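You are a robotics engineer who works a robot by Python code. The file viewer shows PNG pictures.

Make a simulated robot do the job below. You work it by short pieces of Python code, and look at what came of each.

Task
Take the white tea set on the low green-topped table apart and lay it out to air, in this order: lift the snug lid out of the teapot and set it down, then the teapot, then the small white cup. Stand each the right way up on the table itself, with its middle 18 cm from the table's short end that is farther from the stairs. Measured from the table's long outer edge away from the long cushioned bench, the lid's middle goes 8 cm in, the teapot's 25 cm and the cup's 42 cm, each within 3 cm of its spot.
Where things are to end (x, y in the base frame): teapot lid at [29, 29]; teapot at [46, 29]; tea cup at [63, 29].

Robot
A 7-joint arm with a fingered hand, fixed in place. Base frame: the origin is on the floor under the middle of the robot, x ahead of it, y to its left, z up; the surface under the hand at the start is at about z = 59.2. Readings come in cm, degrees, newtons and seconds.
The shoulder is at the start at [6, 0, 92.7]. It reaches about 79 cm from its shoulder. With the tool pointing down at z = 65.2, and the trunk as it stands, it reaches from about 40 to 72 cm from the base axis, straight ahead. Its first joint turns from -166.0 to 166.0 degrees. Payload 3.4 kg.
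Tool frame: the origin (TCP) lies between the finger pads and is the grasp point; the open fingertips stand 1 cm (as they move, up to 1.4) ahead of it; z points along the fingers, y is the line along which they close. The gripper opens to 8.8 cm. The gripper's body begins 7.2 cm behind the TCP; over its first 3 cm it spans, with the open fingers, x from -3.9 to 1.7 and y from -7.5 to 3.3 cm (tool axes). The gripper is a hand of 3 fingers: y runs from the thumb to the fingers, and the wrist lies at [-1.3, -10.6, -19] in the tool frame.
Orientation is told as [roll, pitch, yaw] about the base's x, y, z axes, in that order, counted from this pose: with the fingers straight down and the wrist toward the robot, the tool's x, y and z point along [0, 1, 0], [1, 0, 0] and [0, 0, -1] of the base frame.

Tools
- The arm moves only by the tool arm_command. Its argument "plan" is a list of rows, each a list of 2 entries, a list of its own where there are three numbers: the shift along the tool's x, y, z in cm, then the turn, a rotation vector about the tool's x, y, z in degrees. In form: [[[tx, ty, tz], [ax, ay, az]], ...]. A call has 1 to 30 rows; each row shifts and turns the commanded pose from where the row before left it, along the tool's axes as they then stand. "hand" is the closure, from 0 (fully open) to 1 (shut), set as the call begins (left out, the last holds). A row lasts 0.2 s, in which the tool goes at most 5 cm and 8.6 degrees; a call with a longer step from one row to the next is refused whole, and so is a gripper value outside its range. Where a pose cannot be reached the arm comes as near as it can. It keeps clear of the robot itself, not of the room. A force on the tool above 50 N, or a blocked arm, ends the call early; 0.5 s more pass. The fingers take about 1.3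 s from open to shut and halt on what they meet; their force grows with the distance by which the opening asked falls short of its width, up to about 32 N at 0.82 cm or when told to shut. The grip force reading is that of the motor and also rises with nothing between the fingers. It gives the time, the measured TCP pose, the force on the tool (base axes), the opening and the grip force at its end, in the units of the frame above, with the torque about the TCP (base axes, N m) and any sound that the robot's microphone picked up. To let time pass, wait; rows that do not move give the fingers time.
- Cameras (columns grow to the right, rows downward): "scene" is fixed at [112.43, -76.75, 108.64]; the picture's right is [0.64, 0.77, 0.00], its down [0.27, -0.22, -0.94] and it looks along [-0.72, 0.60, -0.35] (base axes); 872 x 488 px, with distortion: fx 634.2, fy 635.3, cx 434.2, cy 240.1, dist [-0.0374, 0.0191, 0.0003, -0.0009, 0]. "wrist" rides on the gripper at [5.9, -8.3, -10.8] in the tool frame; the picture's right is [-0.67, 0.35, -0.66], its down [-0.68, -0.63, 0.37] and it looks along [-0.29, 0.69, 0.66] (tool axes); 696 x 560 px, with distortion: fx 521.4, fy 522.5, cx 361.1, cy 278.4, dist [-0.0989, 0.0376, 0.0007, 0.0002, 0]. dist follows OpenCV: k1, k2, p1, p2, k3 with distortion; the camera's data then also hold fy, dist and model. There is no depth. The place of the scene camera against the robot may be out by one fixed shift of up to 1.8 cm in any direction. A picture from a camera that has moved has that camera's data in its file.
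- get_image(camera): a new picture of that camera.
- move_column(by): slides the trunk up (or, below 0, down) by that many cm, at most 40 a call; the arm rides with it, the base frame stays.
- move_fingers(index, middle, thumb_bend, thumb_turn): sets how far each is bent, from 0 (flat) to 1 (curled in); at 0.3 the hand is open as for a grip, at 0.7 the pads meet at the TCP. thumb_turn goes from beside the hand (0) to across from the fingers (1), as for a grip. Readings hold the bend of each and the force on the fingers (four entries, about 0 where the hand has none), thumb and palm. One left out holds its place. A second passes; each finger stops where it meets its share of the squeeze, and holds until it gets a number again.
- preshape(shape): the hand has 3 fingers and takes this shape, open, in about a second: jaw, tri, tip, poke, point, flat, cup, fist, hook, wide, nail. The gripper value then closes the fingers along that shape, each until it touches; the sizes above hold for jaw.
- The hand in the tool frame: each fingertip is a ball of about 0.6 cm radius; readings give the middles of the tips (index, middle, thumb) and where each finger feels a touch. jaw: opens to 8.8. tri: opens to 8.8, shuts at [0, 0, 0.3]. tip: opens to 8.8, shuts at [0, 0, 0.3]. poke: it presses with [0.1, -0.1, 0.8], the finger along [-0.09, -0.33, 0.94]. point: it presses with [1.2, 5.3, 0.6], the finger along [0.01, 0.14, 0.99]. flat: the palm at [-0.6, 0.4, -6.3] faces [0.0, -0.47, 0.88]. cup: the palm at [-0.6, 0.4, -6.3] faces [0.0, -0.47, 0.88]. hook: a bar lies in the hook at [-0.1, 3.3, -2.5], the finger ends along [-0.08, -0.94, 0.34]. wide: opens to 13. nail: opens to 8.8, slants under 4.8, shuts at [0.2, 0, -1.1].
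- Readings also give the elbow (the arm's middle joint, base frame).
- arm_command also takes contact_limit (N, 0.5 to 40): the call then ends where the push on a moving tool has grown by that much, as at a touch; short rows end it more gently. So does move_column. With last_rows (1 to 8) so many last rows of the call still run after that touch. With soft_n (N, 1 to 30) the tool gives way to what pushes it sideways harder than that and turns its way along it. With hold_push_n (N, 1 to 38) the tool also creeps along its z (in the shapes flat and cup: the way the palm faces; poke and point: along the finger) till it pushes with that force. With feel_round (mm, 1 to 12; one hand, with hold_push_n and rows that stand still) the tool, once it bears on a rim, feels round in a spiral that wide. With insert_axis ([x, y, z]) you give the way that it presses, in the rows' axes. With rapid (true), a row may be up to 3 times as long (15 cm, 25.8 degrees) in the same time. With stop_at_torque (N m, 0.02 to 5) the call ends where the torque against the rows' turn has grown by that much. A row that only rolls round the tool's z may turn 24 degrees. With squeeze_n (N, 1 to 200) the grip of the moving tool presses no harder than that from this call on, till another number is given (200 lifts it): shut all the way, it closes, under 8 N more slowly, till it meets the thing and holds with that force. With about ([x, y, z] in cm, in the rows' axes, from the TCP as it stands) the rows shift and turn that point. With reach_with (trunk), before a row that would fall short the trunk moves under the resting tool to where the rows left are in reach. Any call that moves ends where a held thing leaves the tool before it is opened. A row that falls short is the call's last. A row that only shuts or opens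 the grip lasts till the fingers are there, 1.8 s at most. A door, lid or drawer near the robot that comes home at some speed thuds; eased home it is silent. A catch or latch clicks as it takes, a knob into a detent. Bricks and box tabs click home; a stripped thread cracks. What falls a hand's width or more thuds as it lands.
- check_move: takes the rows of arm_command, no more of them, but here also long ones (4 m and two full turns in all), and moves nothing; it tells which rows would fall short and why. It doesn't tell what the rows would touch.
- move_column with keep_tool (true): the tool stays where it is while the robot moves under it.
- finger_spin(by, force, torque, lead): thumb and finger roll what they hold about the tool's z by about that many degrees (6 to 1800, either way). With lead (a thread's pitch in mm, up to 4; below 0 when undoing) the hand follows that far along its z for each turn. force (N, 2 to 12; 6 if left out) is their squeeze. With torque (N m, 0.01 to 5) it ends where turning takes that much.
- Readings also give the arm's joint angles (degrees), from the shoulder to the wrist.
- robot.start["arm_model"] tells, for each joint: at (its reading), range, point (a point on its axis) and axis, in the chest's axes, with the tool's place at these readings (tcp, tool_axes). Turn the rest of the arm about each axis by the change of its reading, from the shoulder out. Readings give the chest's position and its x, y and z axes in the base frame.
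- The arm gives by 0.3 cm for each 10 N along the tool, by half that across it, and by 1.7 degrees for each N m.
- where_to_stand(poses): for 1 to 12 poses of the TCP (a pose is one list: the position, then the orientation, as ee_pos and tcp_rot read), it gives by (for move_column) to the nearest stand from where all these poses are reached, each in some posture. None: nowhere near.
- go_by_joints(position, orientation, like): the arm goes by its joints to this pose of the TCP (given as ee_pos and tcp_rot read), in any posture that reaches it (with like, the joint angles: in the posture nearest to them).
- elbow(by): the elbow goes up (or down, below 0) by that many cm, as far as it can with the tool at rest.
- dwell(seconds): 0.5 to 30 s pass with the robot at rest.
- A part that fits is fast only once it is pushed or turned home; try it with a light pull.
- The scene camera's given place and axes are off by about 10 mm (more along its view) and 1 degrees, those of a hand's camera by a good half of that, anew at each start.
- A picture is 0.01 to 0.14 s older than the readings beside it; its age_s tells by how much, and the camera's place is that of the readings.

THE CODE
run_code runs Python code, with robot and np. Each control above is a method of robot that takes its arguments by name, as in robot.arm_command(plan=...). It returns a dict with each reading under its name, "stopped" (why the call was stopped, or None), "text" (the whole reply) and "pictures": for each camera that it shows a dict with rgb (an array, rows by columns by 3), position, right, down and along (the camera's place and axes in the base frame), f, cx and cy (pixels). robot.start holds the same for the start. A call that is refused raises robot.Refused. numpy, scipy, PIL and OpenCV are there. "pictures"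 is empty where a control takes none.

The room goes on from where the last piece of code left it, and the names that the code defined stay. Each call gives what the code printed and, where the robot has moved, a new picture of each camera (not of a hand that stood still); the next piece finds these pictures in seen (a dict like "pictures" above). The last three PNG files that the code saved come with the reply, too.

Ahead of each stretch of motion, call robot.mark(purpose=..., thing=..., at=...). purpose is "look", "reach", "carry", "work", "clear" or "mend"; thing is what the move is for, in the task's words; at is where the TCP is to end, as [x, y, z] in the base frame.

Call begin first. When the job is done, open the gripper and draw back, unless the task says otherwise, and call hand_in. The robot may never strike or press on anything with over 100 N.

Request:
begin()

```text
The code runs in /workdir/runs/start0.
clock: 0.0
ee_pos: [24.34, 32.29, 85.9]
tcp_rot: [-0.1, 0.0, 0.1]
wrist_force: [-0.2, 0.5, 0.3]
torque: [0.01, -0.01, 0.04]
opening: 8.75
grip_force: 0.1
shape: jaw
bend: [0.3, 0.3, 0.3, 0.97]
finger forces: [0.0, 0.0, 0.0, 0.0, 0.0, 0.1]
fingertips: [[0.51, 4.9, 0.27], [-0.88, 5.05, 0.36], [0.06, -4.97, 0.03]]
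joint angles: [-69.9, 0.8, 6.0, 121.6, -44.4, 56.5, 101.0]
elbow: [6.89, 3.65, 118.44]
trunk travel left (down, up): [-40.0, 19.0]
chest position: [0.04, 0.06, 92.69]
chest axes: [[1.0, -0.0004, 0.0002], [0.0004, 1.0, -0.001], [-0.0002, 0.001, 1.0]]
at 0 s; pictures: scene, wrist
```

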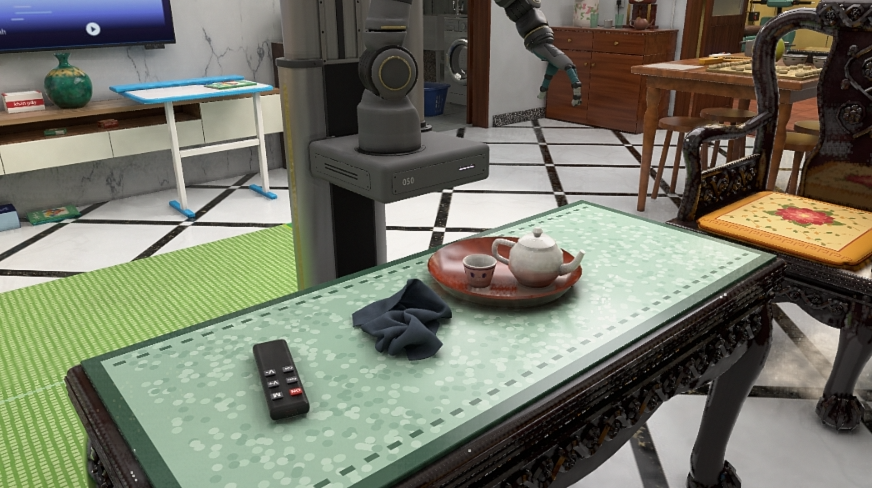

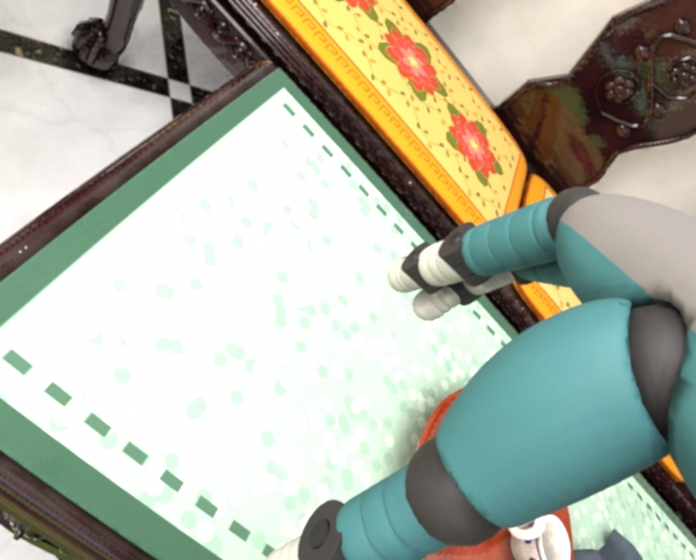

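```python
import numpy as np, cv2
from PIL import Image
st=robot.start
print(st.keys())
for k,v in st.items():
    if k not in('pictures','text'): print(k,v)
for c,p in st['pictures'].items():
    print(c,{k:v for k,v in p.items() if k!='rgb'})
S0=st['pictures']['scene'];W0=st['pictures']['wrist']
def crop(p,box,s,name):
    im=Image.fromarray(p['rgb']).crop(box);im=im.resize((im.width*s,im.height*s),Image.BICUBIC);im.save(name)
crop(S0,(415,205,600,320),7,'a.png')
```

```text
dict_keys(['stopped', 'text', 'clock', 'ee_pos', 'tcp_rot', 'wrist_force', 'torque', 'opening', 'grip_force', 'shape', 'bend', 'finger forces', 'fingertips', 'joint angles', 'elbow', 'trunk travel left (down, up)', 'chest position', 'chest axes', 'pictures', 'arm_model'])
stopped None
clock 0.0
ee_pos [24.34, 32.29, 85.9]
tcp_rot [-0.1, 0.0, 0.1]
wrist_force [-0.2, 0.5, 0.3]
torque [0.01, -0.01, 0.04]
opening 8.75
grip_force 0.1
shape jaw
bend [0.3, 0.3, 0.3, 0.97]
finger forces [0.0, 0.0, 0.0, 0.0, 0.0, 0.1]
fingertips [[0.51, 4.9, 0.27], [-0.88, 5.05, 0.36], [0.06, -4.97, 0.03]]
joint angles [-69.9, 0.8, 6.0, 121.6, -44.4, 56.5, 101.0]
elbow [6.89, 3.65, 118.44]
trunk travel left (down, up) [-40.0, 19.0]
chest position [0.04, 0.06, 92.69]
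chest axes [[1.0, -0.0004, 0.0002], [0.0004, 1.0, -0.001], [-0.0002, 0.001, 1.0]]
arm_model {'at': [-69.89, 0.79, 6.04, 121.64, -44.42, 56.54, 100.97], 'range': [[-164.0, 164.0], [-84.0, 118.0], [-147.0, 147.0], [2.0, 147.0], [-164.0, 164.0], [-115.0, 115.0], [-172.0, 172.0]], 'point': [[6.01, -0.07, -15.33], [6.01, -0.09, 0.02], [6.05, 0.0, 7.84], [6.98, 3.55, 26.02], [9.46, 13.47, 23.58], [13.77, 30.78, 12.27], [17.98, 30.78, 6.68]], 'axis': [[-0.0002, 0.001, -1.0], [-0.939, 0.3439, 0.0005], [0.0049, 0.0121, 0.9999], [-0.97, 0.2431, 0.0019], [0.2043, 0.8194, -0.5355], [-0.785, -0.1897, -0.5897], [0.6006, 0.0006, -0.7996]], 'slides': [False, False, False, False, False, False, False], 'tcp': [24.34, 32.06, -6.72], 'tool_axes': [[0.0002, 1.0, 0.0009], [1.0, -0.0002, -0.0016], [-0.0016, 0.0009, -1.0]]}
scene {'position': array([112.43, -76.75, 108.64]), 'right': array([0.6391, 0.7692, 0.    ]), 'down': array([ 0.2687, -0.2233, -0.937 ]), 'along': array([-0.7207,  0.5988, -0.3493]), 'f': 634.2, 'cx': 434.2, 'cy': 240.1, 'fy': 635.3, 'dist': array([-0.0374,  0.0191,  0.0003, -0.0009,  0.    ]), 'model': 'radial', 'age_s': 0.028}
wrist {'position': array([15.84, 38.06, 96.59]), 'right': array([ 0.3506, -0.6673,  0.6571]), 'down': array([-0.6282, -0.6879, -0.3634]), 'along': array([ 0.6946, -0.2855, -0.6604]), 'f': 521.4, 'cx': 361.1, 'cy': 278.4, 'fy': 522.5, 'dist': array([-0.0989,  0.0376,  0.0007,  0.0002,  0.    ]), 'model': 'radial', 'age_s': 0.025}
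at 0 s; pictures: a.png
```

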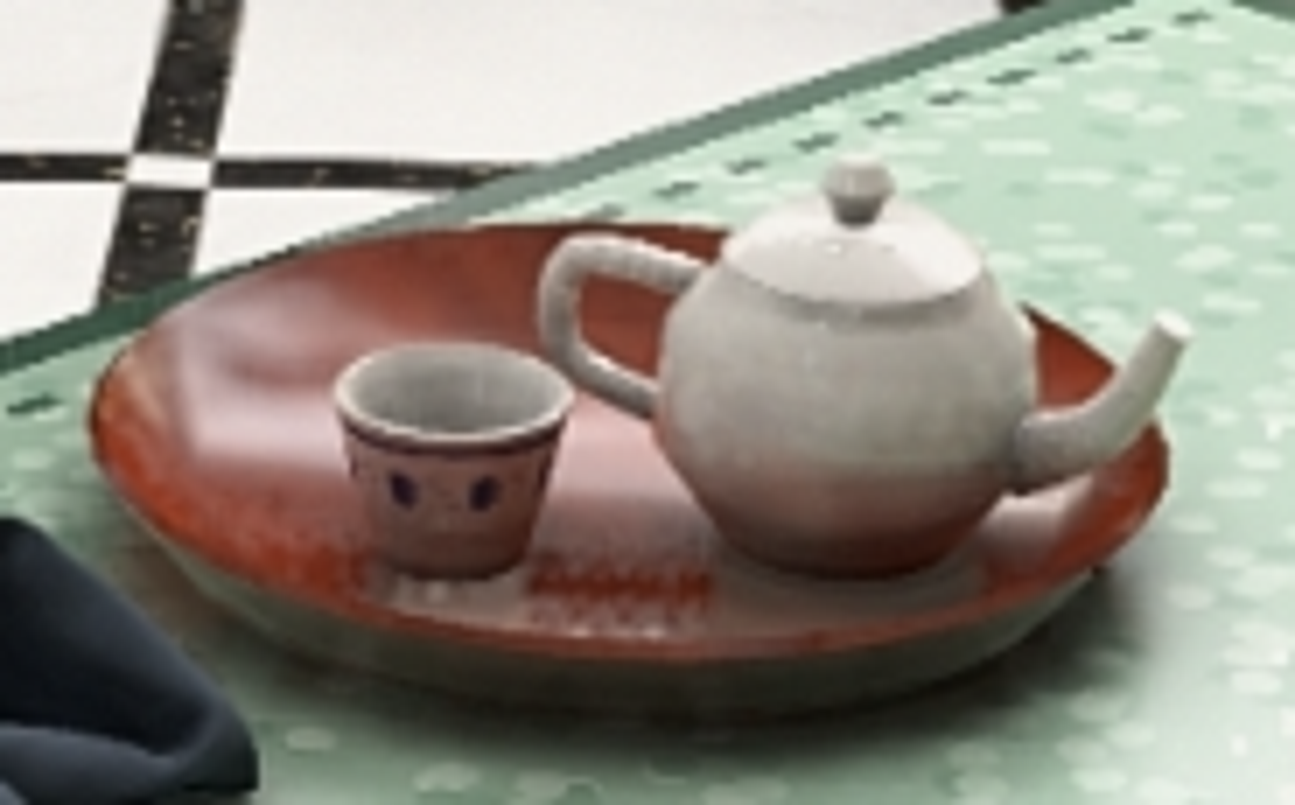

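```python
def ray(p,u,v):
    K=np.array([[p['f'],0,p['cx']],[0,p['fy'],p['cy']],[0,0,1]])
    x,y=cv2.undistortPoints(np.array([[[u,v]]],float),K,np.array(p['dist'],float))[0,0]
    d=x*np.array(p['right'])+y*np.array(p['down'])+np.array(p['along'])
    return np.array(p['position']),d/np.linalg.norm(d)
def onz(p,u,v,z):
    o,d=ray(p,u,v);return o+d*(z-o[2])/d[2]
def proj(p,P):
    P=np.atleast_2d(P).astype(float)-np.array(p['position'])
    c=np.stack([P@p['right'],P@p['down'],P@p['along']],1)
    K=np.array([[p['f'],0,p['cx']],[0,p['fy'],p['cy']],[0,0,1]])
    return cv2.projectPoints(c,np.zeros(3),np.zeros(3),K,np.array(p['dist'],float))[0][:,0]
def tri(*obs):
    A=np.zeros((3,3));b=np.zeros(3);R=[]
    for p,u,v in obs:
        o,d=ray(p,u,v);M=np.eye(3)-np.outer(d,d);A+=M;b+=M@o;R.append((o,M))
    X=np.linalg.solve(A,b);return X,[round(np.linalg.norm(M@(X-o)),2) for o,M in R]
np.set_printoptions(precision=2,suppress=True)
for n,uv in dict(c1=(582,200.5),c2=(778,256),c3=(81,361),cupbase=(479.5,285),potbase=(535.5,282)).items():
    print(n,onz(S0,*uv,59.2),onz(S0,*uv,60))
for n,uv in dict(c2=(280,68),e1=(0,280),e2=(0,402),e3=(200,550),e4=(480,280),d1=(285,90),d2=(0,325)).items():
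    print(n,onz(W0,*uv,59.2))
print(tri((S0,778,256),(W0,280,68)))
crop(S0,(480,0,620,130),7,'a.png')
crop(S0,(540,180,800,300),5,'b.png')
crop(W0,(400,380,696,560),4,'c.png')
```

```text
c1 [12.41 58.02 59.2 ] [14.03 55.84 60.  ]
c2 [64.22 57.79 59.2 ] [65.   55.61 60.  ]
c3 [ 16.37 -65.21  59.2 ] [ 17.93 -65.39  60.  ]
cupbase [34.38 -0.85 59.2 ] [35.64 -2.07 60.  ]
potbase [40.2   8.27 59.2 ] [41.37  6.9  60.  ]
c2 [70.33 44.29 59.2 ]
e1 [30.3  44.47 59.2 ]
e2 [24.52 38.93 59.2 ]
e3 [24.45 22.56 59.2 ]
e4 [72.41  5.82 59.2 ]
d1 [68.07 41.97 59.2 ]
d2 [28.08 42.32 59.2 ]
(array([67.93, 44.64, 62.56]), [np.float64(1.59), np.float64(1.59)])
at 0 s; pictures: a.png, b.png, c.png
```

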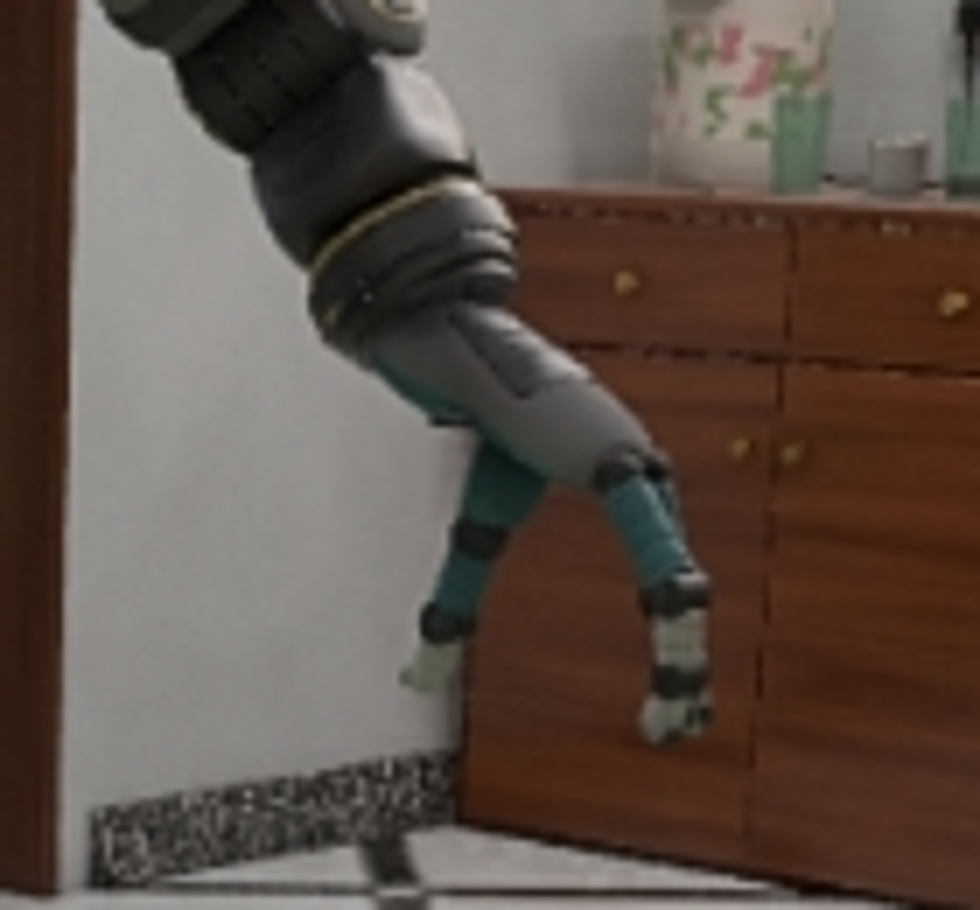

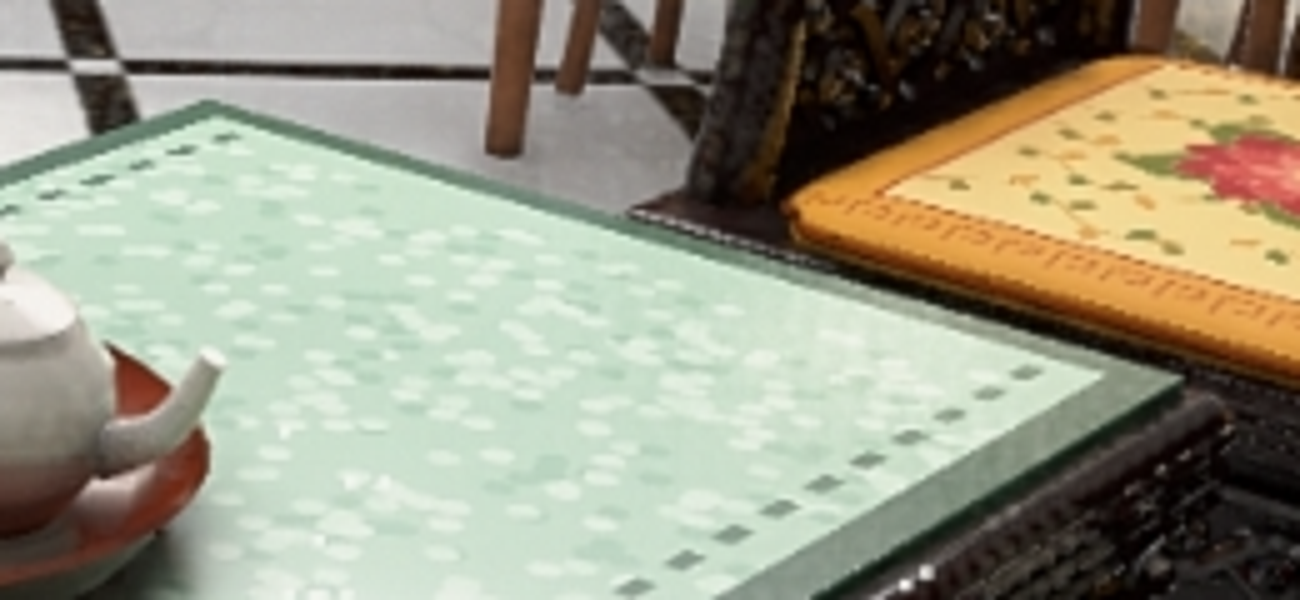

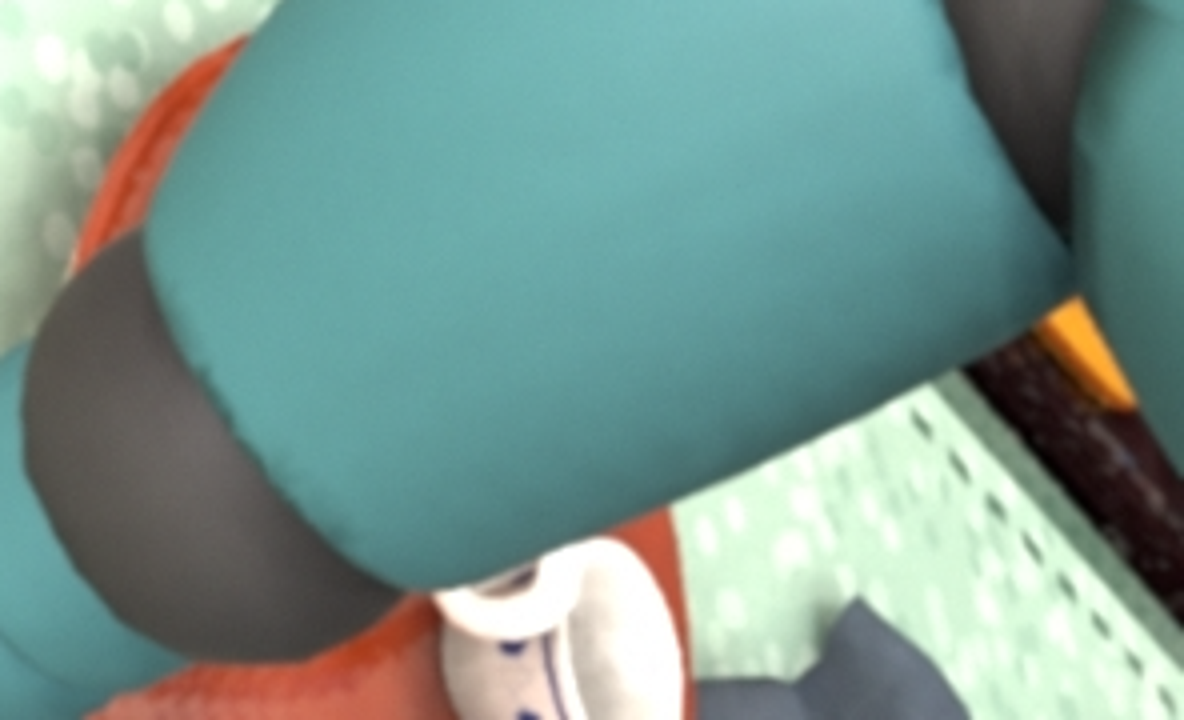

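```python
from scipy.spatial.transform import Rotation as Rot
R0=np.array([[0,1,0],[1,0,0],[0,0,-1]],float).T
def Rof(rpy): return Rot.from_euler('xyz',rpy,degrees=True).as_matrix()@R0
def tips(r): return np.array(r['ee_pos'])+np.array(r['fingertips'])@Rof(r['tcp_rot']).T
T=tips(st);print(T);print(proj(S0,T));print(proj(W0,T))
print(proj(S0,[[6.05,0,92.7],[6.05,0,77.4],[24,44.4,59.2],[70.3,44.3,59.2]]))
crop(S0,(280,0,500,220),5,'a.png')
crop(W0,(200,20,420,200),6,'b.png')
crop(S0,(50,300,330,488),5,'c.png')
```

```text
[[29.24 32.81 85.63]
 [29.39 31.42 85.54]
 [19.37 32.34 85.87]]
[[581.25 120.46]
 [577.66 121.69]
 [544.27 113.61]]
[[389.98 254.63]
 [414.95 280.39]
 [270.44 534.74]]
[[389.98  87.89]
 [391.71 161.89]
 [585.25 221.59]
 [779.75 281.89]]
at 0 s; pictures: a.png, b.png, c.png
```

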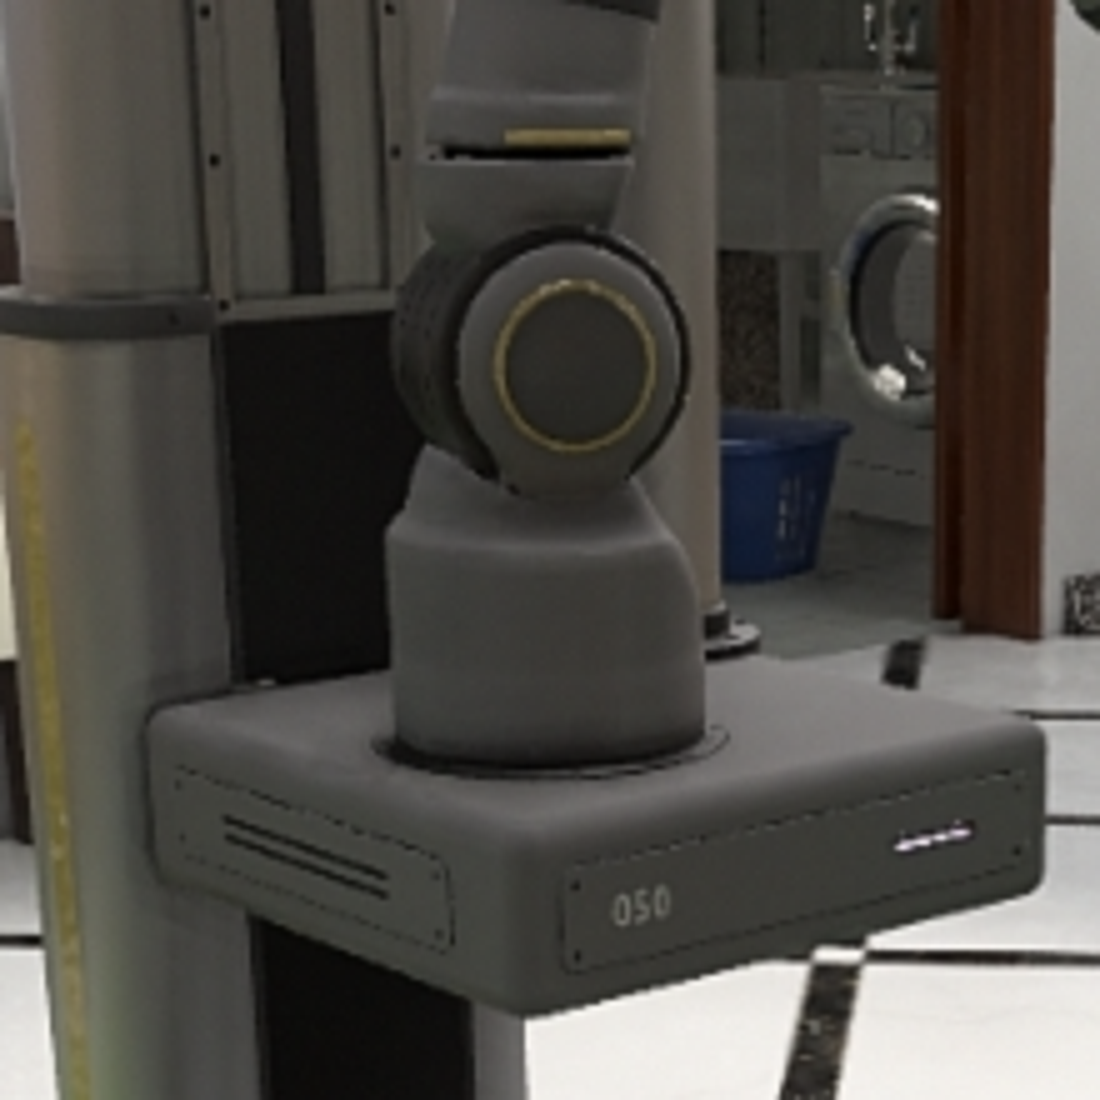

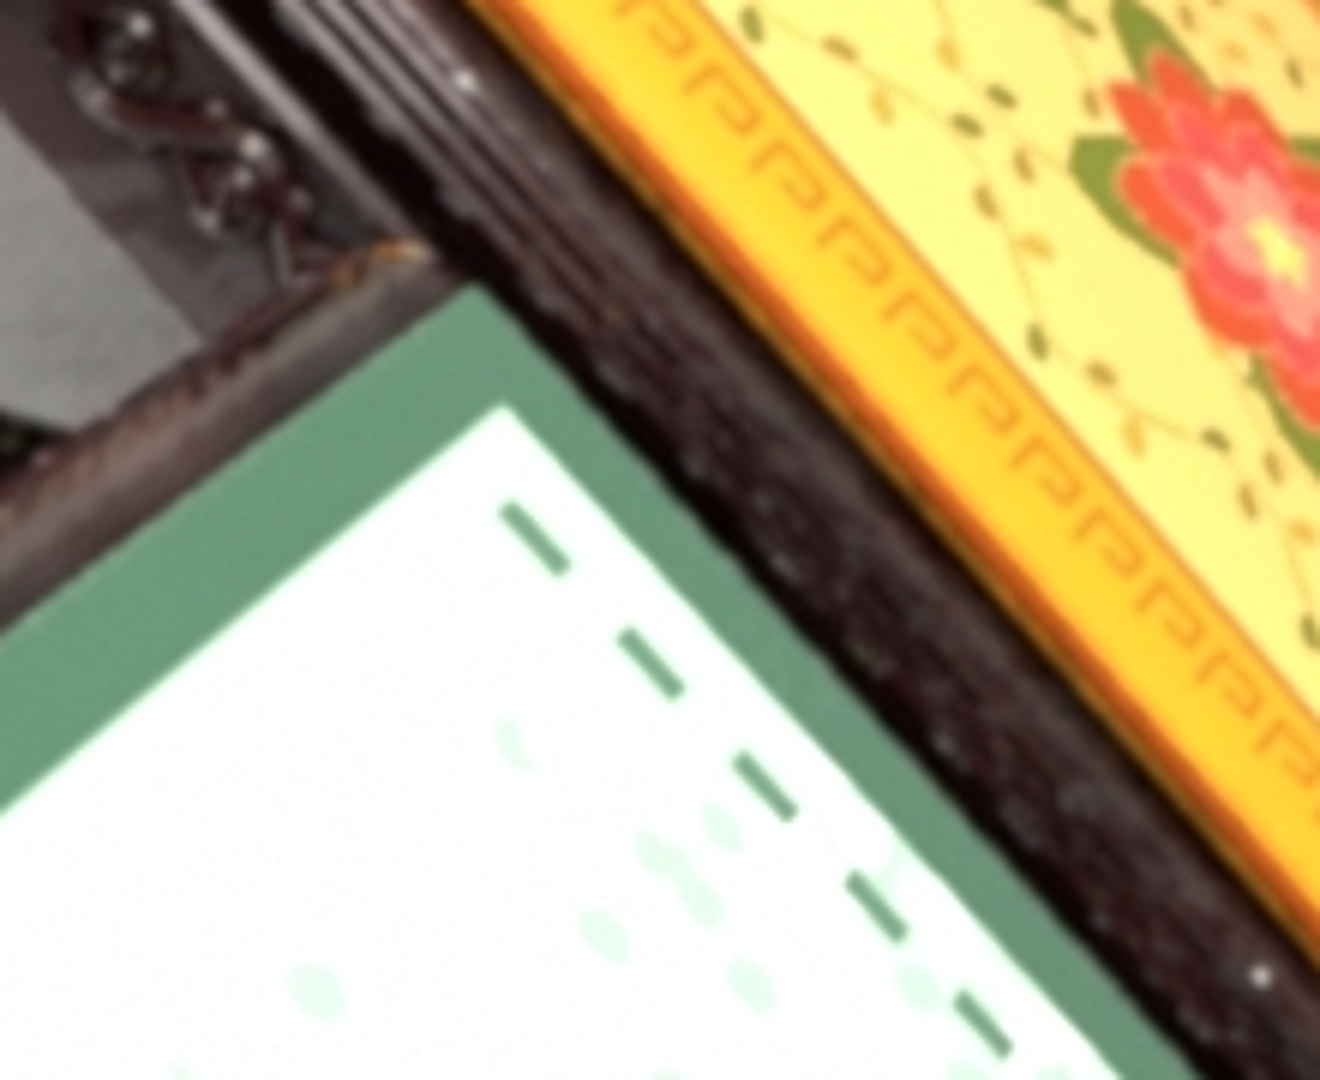

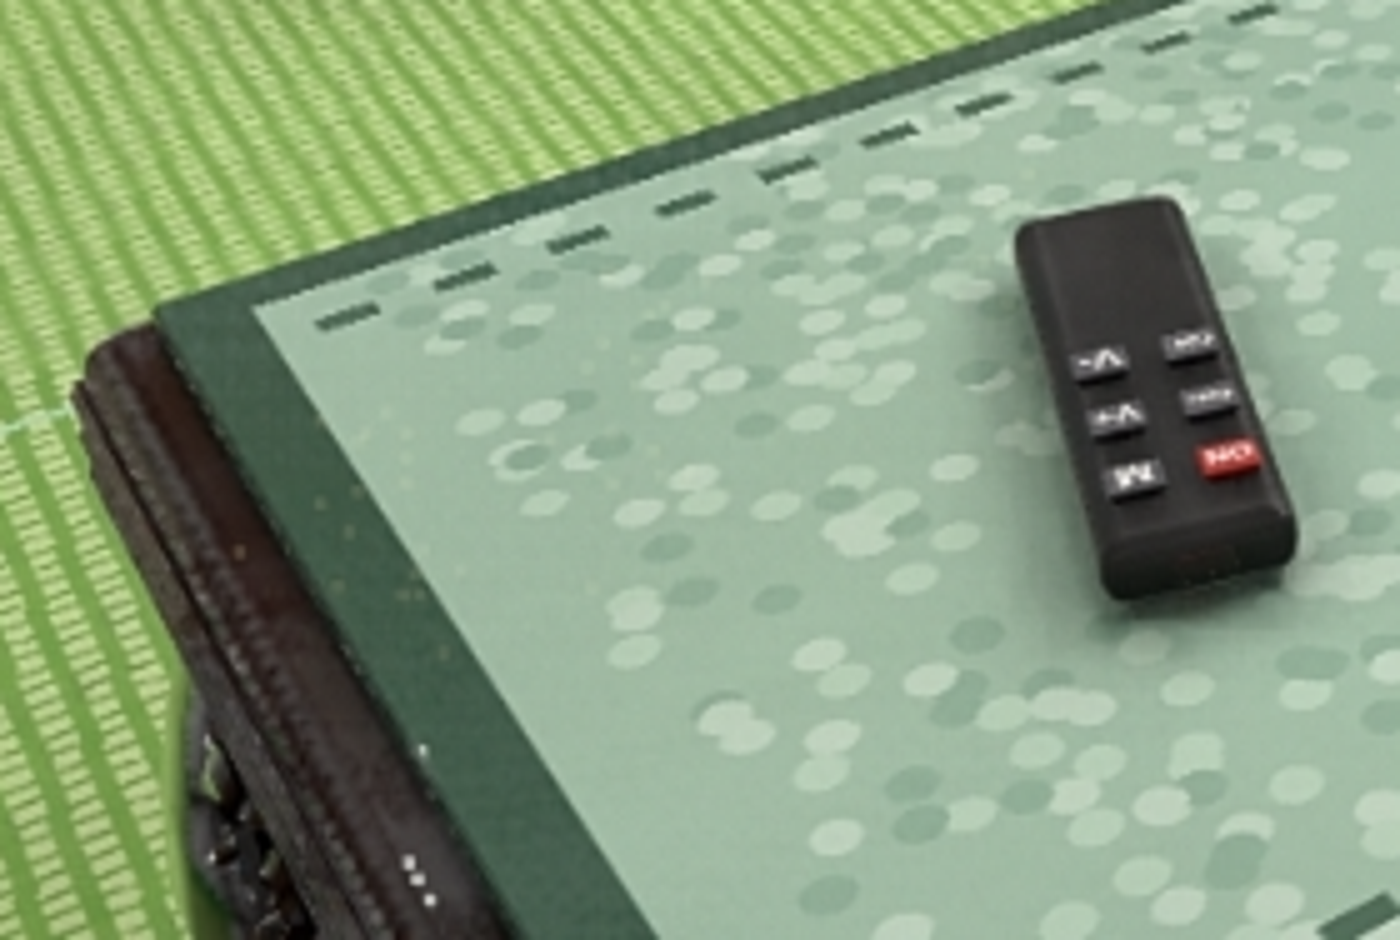

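```python
from scipy import ndimage as ndi
def blobs(p,thr,amin,amax,ks):
    g=p['rgb'].astype(np.float32)[...,0]
    bg=cv2.morphologyEx(g,cv2.MORPH_CLOSE,cv2.getStructuringElement(cv2.MORPH_ELLIPSE,(ks,ks)))
    d=(bg-g)/np.maximum(bg,1)
    L,n=ndi.label(d>thr);out=[]
    for i in range(1,n+1):
        m=L==i;a=m.sum()
        if amin<=a<=amax:
            y,x=ndi.center_of_mass(d*m);out.append((x,y,a))
    return np.array(out)
bs=blobs(S0,0.22,4,200,9)
def near(b,p0,p1,tol):
    p0=np.array(p0,float);p1=np.array(p1,float);d=p1-p0;L=np.linalg.norm(d);d/=L
    t=(b[:,:2]-p0)@d;s=(b[:,:2]-p0)@[-d[1],d[0]]
    m=(abs(s)<tol)&(t>-6)&(t<L+6);return b[m][np.argsort(t[m])]
print(near(bs,(585,207),(119,363),2.5));print(near(bs,(745,254),(340,478),3))
bw=blobs(W0,0.2,8,600,23)
print(near(bw,(16,362),(240,530),6));print(near(bw,(289,110),(505,345),5))
im=S0['rgb'].copy();im=cv2.resize(im,None,fx=2,fy=2,interpolation=cv2.INTER_CUBIC)
for x,y,a in np.vstack([near(bs,(585,207),(119,363),2.5),near(bs,(745,254),(340,478),3)]): cv2.circle(im,(int(2*x+.5),int(2*y+.5)),2,(255,0,0),-1)
Image.fromarray(im).save('a.png')
crop(W0,(370,210,520,340),7,'b.png')
```

```text
[[584.76 207.11   6.  ]
 [575.96 209.7    9.  ]
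 [567.83 212.61  10.  ]
 [559.02 215.51  10.  ]
 [549.92 218.55   8.  ]
 [540.97 221.63   9.  ]
 [531.04 224.84  12.  ]
 [521.26 228.3    6.  ]
 [511.27 231.66  11.  ]
 [419.42 262.34  16.  ]
 [405.77 266.97  16.  ]
 [391.85 271.65  21.  ]
 [377.75 276.36  22.  ]
 [363.46 281.13  20.  ]
 [347.95 286.29  24.  ]
 [332.79 291.42  24.  ]
 [315.84 296.86  34.  ]
 [300.33 302.27  27.  ]
 [283.03 308.07  22.  ]
 [264.43 314.19  29.  ]
 [245.95 320.46  32.  ]
 [227.57 326.64  30.  ]
 [207.19 333.27  37.  ]
 [186.59 340.27  33.  ]
 [164.94 347.54  36.  ]
 [142.85 354.91  35.  ]
 [119.16 362.84  38.  ]]
[[744.48 254.23  10.  ]
 [737.37 258.43   9.  ]
 [729.55 262.5   10.  ]
 [721.77 266.98  13.  ]
 [713.03 271.59  13.  ]
 [704.42 276.2   16.  ]
 [695.42 281.18  16.  ]
 [686.02 286.45  16.  ]
 [676.61 291.56  14.  ]
 [666.2  297.19  16.  ]
 [656.06 302.83  16.  ]
 [645.24 308.72  15.  ]
 [568.59 349.61   5.  ]
 [553.99 357.5    4.  ]
 [541.39 365.27  26.  ]
 [526.4  373.36  33.  ]
 [509.76 382.48  36.  ]
 [492.83 391.65  43.  ]
 [474.72 401.34  48.  ]
 [456.02 411.38  54.  ]
 [436.56 421.88  60.  ]
 [415.63 433.27  64.  ]
 [394.08 444.74  74.  ]]
[[ 17.14 361.75 357.  ]
 [ 57.8  393.74 318.  ]
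 [ 97.38 424.49 317.  ]
 [134.94 453.06 305.  ]
 [171.23 480.43 271.  ]
 [205.93 506.01 271.  ]
 [239.14 530.31 250.  ]]
[[288.7  109.27  58.  ]
 [308.09 130.21  54.  ]
 [326.84 150.51  54.  ]
 [345.62 170.71  54.  ]
 [363.16 190.01  46.  ]
 [381.16 209.58  56.  ]
 [398.06 228.26  45.  ]
 [476.35 314.33  37.  ]
 [490.29 330.04  40.  ]
 [502.59 343.06  17.  ]]
at 0 s; pictures: a.png, b.png
```

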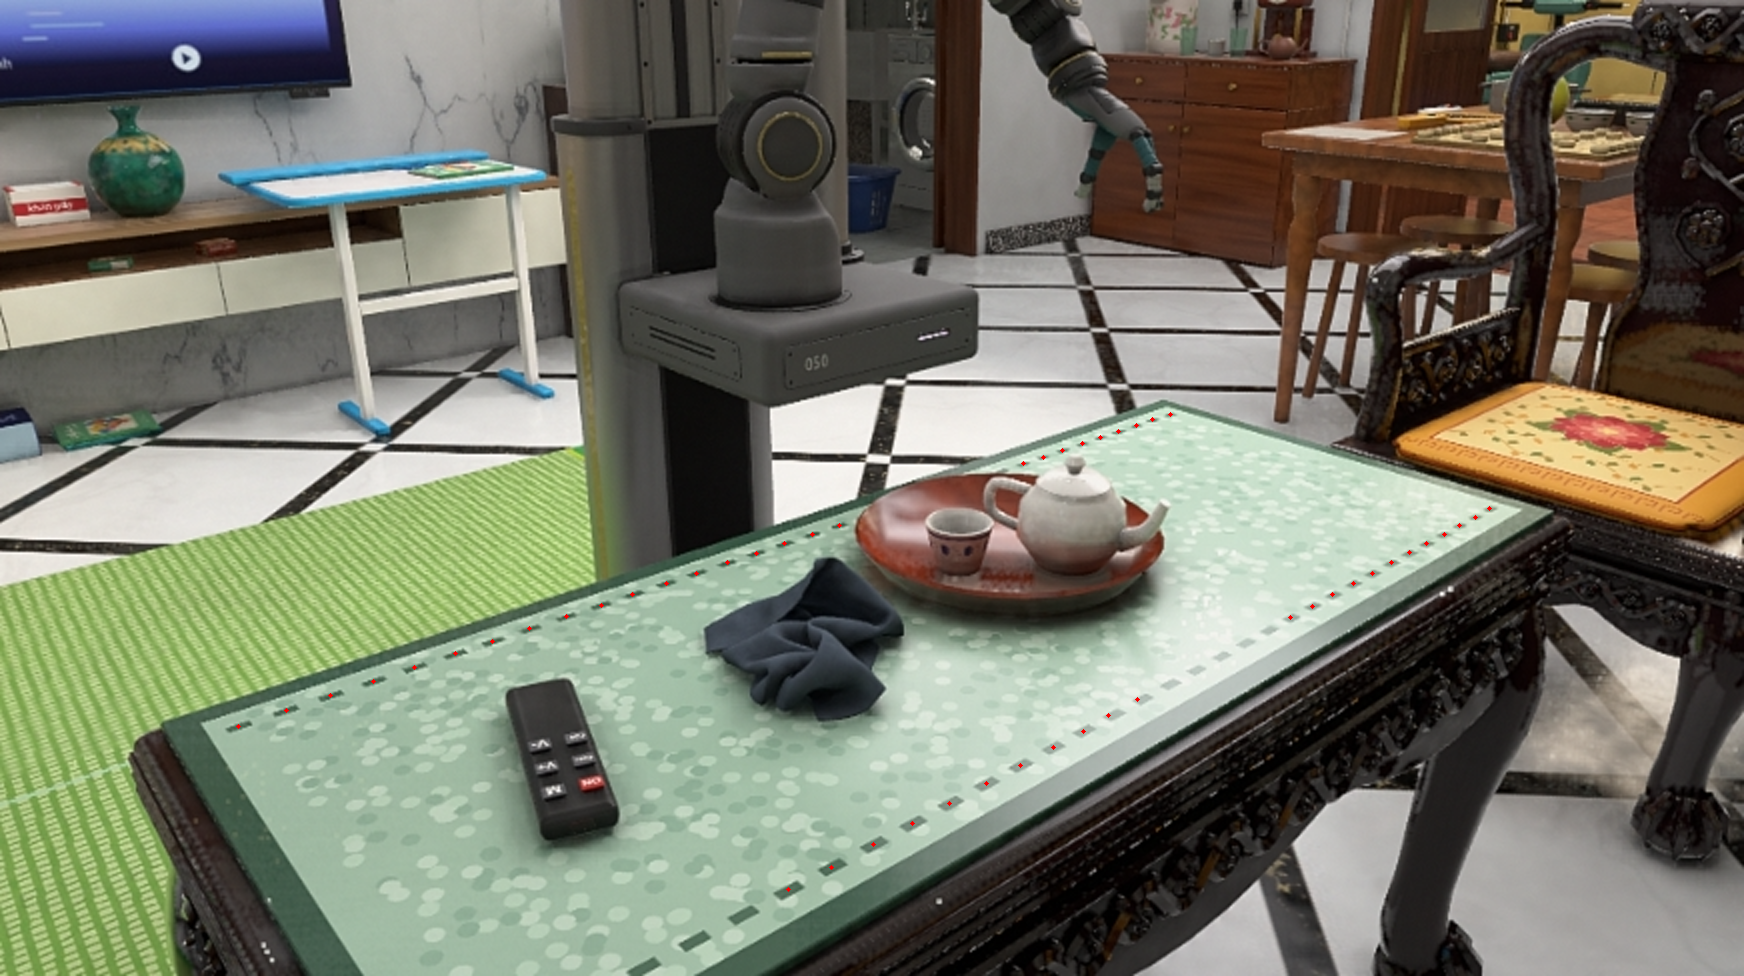

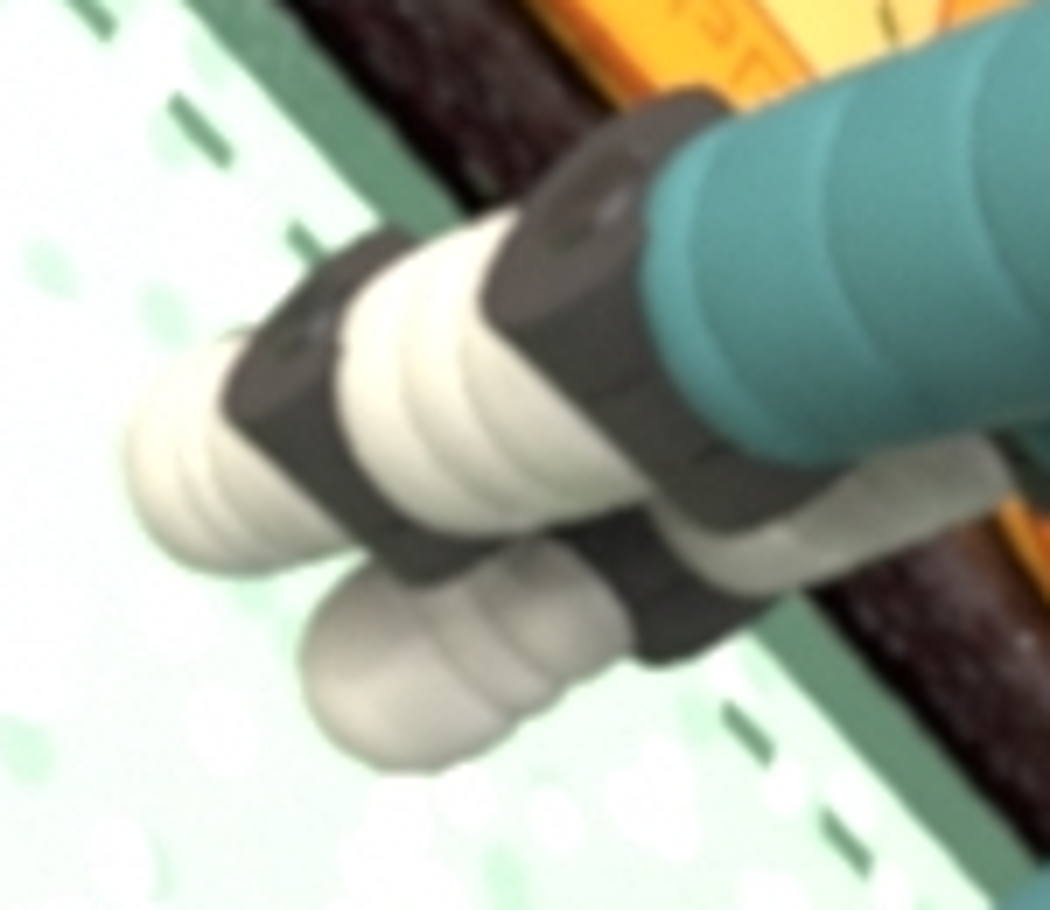

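```python
from scipy.optimize import least_squares
sn=near(bs,(585,207),(119,363),2.5)[:,:2]; sf=near(bs,(745,254),(340,478),3); sf=sf[sf[:,2]>6][:,:2]
wn=near(bw,(16,362),(240,530),6)[:,:2]; wf=near(bw,(289,110),(505,345),5)[:9,:2]
for nm,p,a in(('sn',S0,sn),('sf',S0,sf),('wn',W0,wn),('wf',W0,wf)):
    print(nm,np.diff([onz(p,*uv,64 if p is S0 else 59.2)[1] for uv in a]))
```

```text
sn [ -3.2   -3.19  -3.21  -3.25  -3.15  -3.29  -3.28  -3.17 -25.2   -3.26
  -3.2   -3.12  -3.06  -3.2   -3.04  -3.22  -2.92  -3.1   -3.19  -3.08
  -2.94  -3.11  -3.05  -3.07  -3.    -3.09]
sf [ -3.17  -3.1   -3.19  -3.26  -3.14  -3.22  -3.27  -3.1   -3.29  -3.13
  -3.17 -25.11  -2.97  -3.18  -3.06  -3.1   -3.05  -3.03  -3.11  -3.01]
wn [-3.21 -3.25 -3.2  -3.23 -3.21 -3.23]
wf [ -3.2   -3.17  -3.24  -3.14  -3.29  -3.19 -16.12  -3.18]
at 0 s; pictures: none, as the robot has not moved
```

```python
isn=list(range(9))+list(range(16,34)); isf=list(range(12))+list(range(19,28)); iwn=list(range(7)); iwf=list(range(7))+[11,12]
def adj(p,d):  # d: shift in camera axes (cm), rotvec in camera axes (deg)
    M=np.stack([p['right'],p['down'],p['along']],1)
    U,_,Vt=np.linalg.svd(M);M=U@Vt
    M2=M@Rot.from_rotvec(np.radians(d[3:6])).as_matrix()
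    q=dict(p);q['position']=np.array(p['position'])+M@d[:3];q['right'],q['down'],q['along']=M2.T;return q
def dash(t,side,i):
    x0,y0,w,sp,ang,z=t;i=np.asarray(i,float)
    c,s=np.cos(np.radians(ang)),np.sin(np.radians(ang))
    a=np.full_like(i,w*side);b=-sp*i
    return np.stack([x0+c*a-s*b,y0+s*a+c*b,np.full_like(i,z)],1)
obsS=[(T[2],(541.8,95.0),1.5),((T[0]+T[1])/2,(576.2,101.5),1.5),(np.array([6.05,0,92.7]),(387.8,70.5),2)]
obsW=[(W0,T[0],(403.9,275.3),2),(W0,T[1],(428.1,304.6),2)]
dashW=[(W0,0,iwn,wn),(W0,1,iwf,wf)]
def res(x):
    S=adj(S0,x[:6]);t=x[12:18];r=[]
    r+=list(((proj(S,dash(t,0,isn))-sn)/0.5).ravel());r+=list(((proj(S,dash(t,1,isf))-sf)/0.5).ravel())
    for p,s,i,uv in dashW: r+=list(((proj(adj(p,x[6:12]),dash(t,s,i))-uv)/0.7).ravel())
    for P,uv,s in obsS: r+=list((proj(S,P)[0]-uv)/s)
    for p,P,uv,s in obsW: r+=list((proj(adj(p,x[6:12]),P)[0]-uv)/s)
    r+=list(x[:3]/1.5)+list(x[3:6]/1.0)+list(x[6:9]/0.6)+list(x[9:12]/0.6)+[(t[5]-59.2)/0.2]
    return np.array(r)
x0=np.r_[np.zeros(12),27,40,40,3.2,0,59.2]
o=least_squares(res,x0);X=o.x;print(X[:6],X[6:12],X[12:],o.cost,len(o.fun));print(np.sqrt(np.diag(np.linalg.inv(o.jac.T@o.jac))));print(o.fun[-23:])
S=adj(S0,X[:6]);W=adj(W0,X[6:12])
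for n,uv in dict(c1=(582,200.0),c2=(776.5,255.5),c3=(81,361)).items(): print(n,onz(S,*uv,59.2))
print(onz(W,279,67,59.2))
```

```text
[ 0.13  2.26 -2.22 -0.9  -0.01  0.42] [-0.45 -0.7   0.29  0.25  0.01  0.16] [27.46 40.75 38.81  3.17  0.26 59.48] 14.343376839318434 151
[0.93 0.22 0.78 0.04 0.36 0.14 0.08 0.11 0.27 0.27 0.19 0.28 0.19 0.14
 0.22 0.02 0.39 0.16]
[-0.33 -0.41 -0.18 -0.27  0.48 -0.6  -0.12  0.82  0.27 -1.1   0.09  1.51
 -1.48 -0.9  -0.01  0.42 -0.76 -1.16  0.48  0.42  0.01  0.27  1.42]
c1 [23.12 45.34 59.2 ]
c2 [70.39 45.67 59.2 ]
c3 [ 23.35 -67.96  59.2 ]
[70.92 45.34 59.2 ]
at 0 s; pictures: none, as the robot has not moved
```

```python
def a2(x,y): return (415+x/7-.5,205+y/7-.5)
def circ(c,r,n=60):
    a=np.linspace(0,2*np.pi,n);return np.array(c)+np.stack([r*np.cos(a),r*np.sin(a),0*a],1)
for z in (59.7,60.2,60.7):
    print(z,'pot',onz(S,*a2(842,530),z),'cup',onz(S,*a2(451,548),z))
for z in (62,62.5,63,63.5): print('tray',z,onz(S,*a2(88,428),z),onz(S,*a2(1168,455),z),onz(S,*a2(630,222),z),onz(S,*a2(630,660),z))
def onplane(p,u,v,c):
    o,d=ray(p,u,v);n=np.array(c[:2])-o[:2];n=np.r_[n/np.linalg.norm(n),0];return o+d*((np.r_[c[:2],0]-o)@n)/(d@n)
pc=onz(S,*a2(842,530),60.2);cc=onz(S,*a2(451,548),60.2)
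for n,xy in dict(ktop=(858,165),kl=(822,182),kr=(894,182),nl=(835,212),nr=(880,212),ll=(722,255),lr=(985,262),bl=(655,385),br=(1037,385),h=(540,300),ht=(600,235),sp=(1172,322)).items(): print(n,onplane(S,*a2(*xy),pc))
for n,xy in dict(l=(335,392),r=(573,396),bl=(382,548),br=(520,550)).items(): print(n,onplane(S,*a2(*xy),cc))
crop(S0,(485,220,590,295),12,'a.png')
```

```text
59.7 pot [47.67  0.32 59.7 ] cup [41.98 -7.91 59.7 ]
60.2 pot [48.38 -0.51 60.2 ] cup [42.74 -8.65 60.2 ]
60.7 pot [49.08 -1.34 60.7 ] cup [43.51 -9.4  60.7 ]
tray 62 [ 34.3  -13.38  62.  ] [53.28  6.01 62.  ] [33.1   7.51 62.  ] [ 52.45 -12.35  62.  ]
tray 62.5 [ 35.19 -14.1   62.5 ] [53.95  5.08 62.5 ] [34.    6.56 62.5 ] [ 53.13 -13.08  62.5 ]
tray 63 [ 36.08 -14.81  63.  ] [54.63  4.15 63.  ] [34.9   5.61 63.  ] [ 53.82 -13.81  63.  ]
tray 63.5 [ 36.96 -15.53  63.5 ] [55.31  3.22 63.5 ] [35.8   4.67 63.5 ] [ 54.51 -14.54  63.5 ]
ktop [48.3  -0.58 69.92]
kl [47.66 -1.13 69.44]
kr [48.97 -0.01 69.53]
nl [47.92 -0.9  68.68]
nr [48.75 -0.2  68.74]
ll [45.88 -2.64 67.39]
lr [50.72  1.48 67.59]
bl [44.72 -3.62 63.83]
br [51.83  2.43 64.44]
h [42.49 -5.52 65.93]
ht [43.59 -4.59 67.74]
sp [54.2   4.45 66.3 ]
l [ 40.71 -10.75  64.34]
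r [44.76 -6.57 64.37]
bl [41.55 -9.88 60.15]
br [43.93 -7.43 60.19]
at 0 s; pictures: a.png
```

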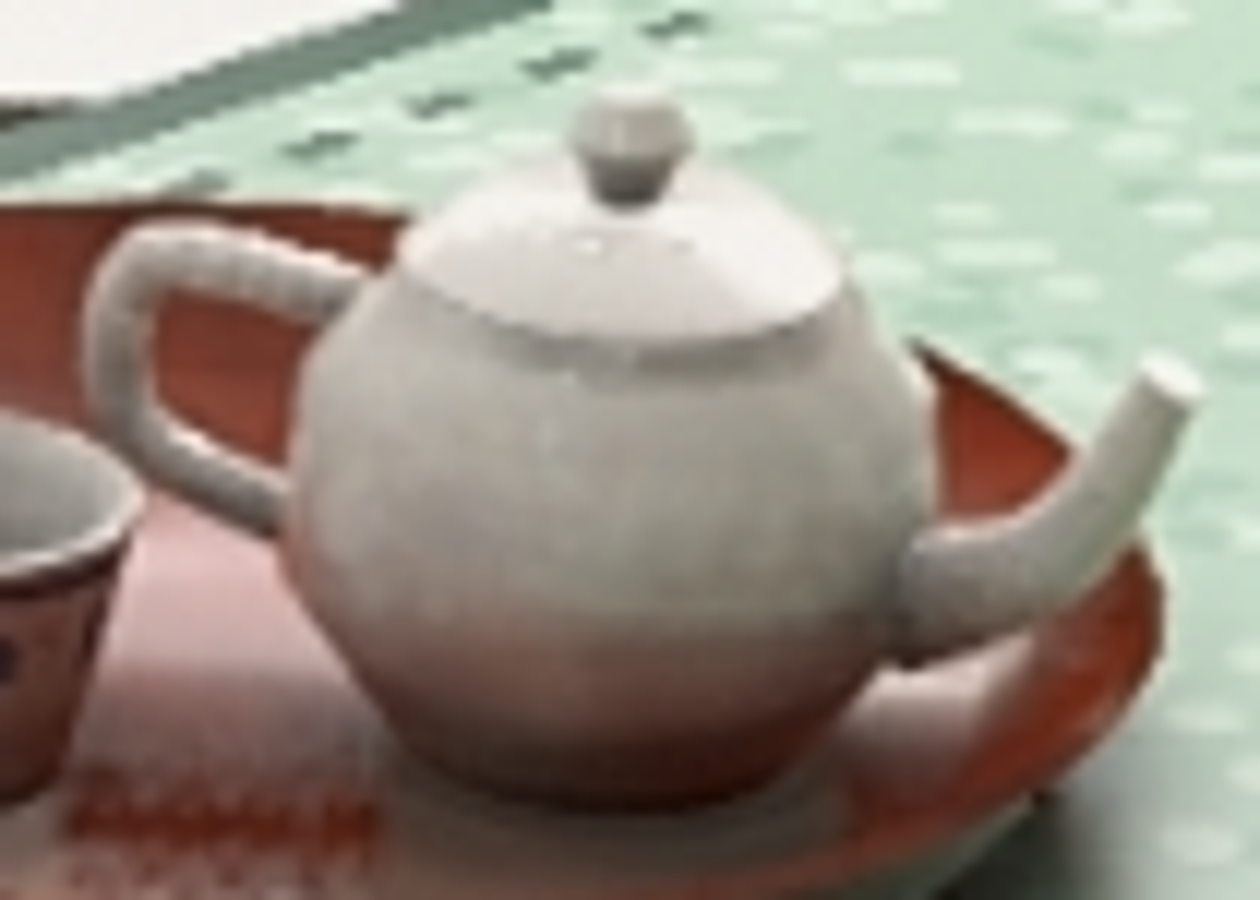

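```python
from scipy.spatial.transform import Slerp
cur=dict(st)
def pose(r=None):
    r=r or cur;return np.array(r['ee_pos'],float),Rof(r['tcp_rot'])
def rows_from(P,Rs,p0,Rr):
    rows=[]
    for p,R in zip(P,Rs):
        rows.append([list(map(float,Rr.T@(p-p0))),list(map(float,np.degrees(Rot.from_matrix(Rr.T@R).as_rotvec())))]);p0,Rr=p,R
    return rows
def curve(pts,rad):
    pts=[np.array(p,float) for p in pts];out=[pts[0]]
    for i in range(1,len(pts)-1):
        a,b,c=pts[i-1:i+2];la=np.linalg.norm(a-b);lc=np.linalg.norm(c-b)
        ra=min(rad,la*(1 if i==1 else .5));rc=min(rad,lc*(1 if i==len(pts)-2 else .5))
        A=b+(a-b)*ra/la;C=b+(c-b)*rc/lc
        for t in np.linspace(0,1,25): out.append((1-t)**2*A+2*t*(1-t)*b+t*t*C)
    out.append(pts[-1]);return np.array(out)
def plan(pts,rpy=None,v=3.5,w=7,rad=6,turn=(0,1),start=None,nmin=2,show=False):
    p0,Ra=start or pose();Rb=Ra if rpy is None else Rof(rpy)
    C=curve([p0]+list(pts),rad);s=np.r_[0,np.cumsum(np.linalg.norm(np.diff(C,axis=0),axis=1))]
    sl=Slerp([0,1],Rot.from_matrix([Ra,Rb]))
    for n in range(nmin,31):
        t=(np.arange(n)+.5)/n;vel=np.minimum(1,np.minimum(t,1-t)/0.25);u=np.cumsum(vel)/vel.sum()
        P=np.stack([np.interp(u*s[-1],s,C[:,k]) for k in range(3)],1)
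        f=np.clip((u-turn[0])/(turn[1]-turn[0]),0,1);Rs=sl(f).as_matrix()
        rows=rows_from(P,Rs,p0,Ra)
        if max(np.linalg.norm(r[0]) for r in rows)<=v and max(np.linalg.norm(r[1]) for r in rows)<=w: break
    if show: print(P)
    return rows
def upd(r,quiet=False):
    global cur
    cur=r
    if not quiet: print({k:r.get(k) for k in('stopped','clock','ee_pos','tcp_rot','wrist_force','torque','opening','grip_force','finger forces','fingertips','joint angles')}); 
    ex=[l for l in r['text'].split('\n') if l.split(':')[0] not in('clock','ee_pos','tcp_rot','wrist_force','torque','opening','grip_force','shape','bend','finger forces','fingertips','joint angles','elbow','trunk travel left (down, up)','chest position','chest axes')]
    if ex: print(ex)
    return r
def chk(seq):
    p0,Ra=pose();rows=rows_from([np.array(p,float) for p,_ in seq],[Rof(r) for _,r in seq],p0,Ra)
    print(robot.check_move(plan=rows)['text'])
chk([([48.3,-.5,77],[0,0,0]),([48.3,-.5,69.4],[0,0,0]),([48.3,-.5,76],[0,0,0]),([29,29,70],[0,0,0]),([29,29,62],[0,0,0]),([29,29,72],[0,0,0]),([48.3,-.5,76],[0,0,-70]),([48.3,-.5,63.5],[0,0,-70]),([48.3,-.5,72],[0,0,-70]),([46,29,70],[0,0,-50]),([46,29,62.5],[0,0,-50]),([46,29,74],[0,0,-50]),([42.7,-8.6,74],[0,0,-35]),([42.7,-8.6,62.5],[0,0,-35]),([42.7,-8.6,74],[0,0,-35]),([63,29,70],[0,0,-35]),([63,29,61.5],[0,0,-35])])
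# handle / spout direction
for nm,uv in dict(h=(400+510/4,380+615/4)).items():
    for z in (66,67,68): print(nm,z,onz(W,*uv,z))
print(proj(W,circ([42.7,-8.6,64.4],2.9,9)))
```

```text
would fall short: row 16, 17 (row 16: the arm is stretched; short by 1.1 cm and 0.0 degrees; no clear posture reaches the last pose from here; it does with the tool turned by [25.0, -17.0, 0.0] degrees about the base axes; with reach_with the robot looks for a place from which the rows are in reach)
fingertips at the last pose, as now bent (base frame): [[67.2, 26.4, 61.3], [66.5, 25.2, 61.2], [58.8, 31.7, 61.4]]
h 66 [40.32 -2.25 66.  ]
h 67 [39.53 -0.9  67.  ]
h 68 [38.74  0.46 68.  ]
[[554.07 518.47]
 [542.87 515.81]
 [535.98 529.94]
 [537.95 553.42]
 [547.94 571.66]
 [559.55 573.13]
 [565.7  557.86]
 [563.32 535.57]
 [554.07 518.47]]
at 0 s; pictures: scene, wrist
```

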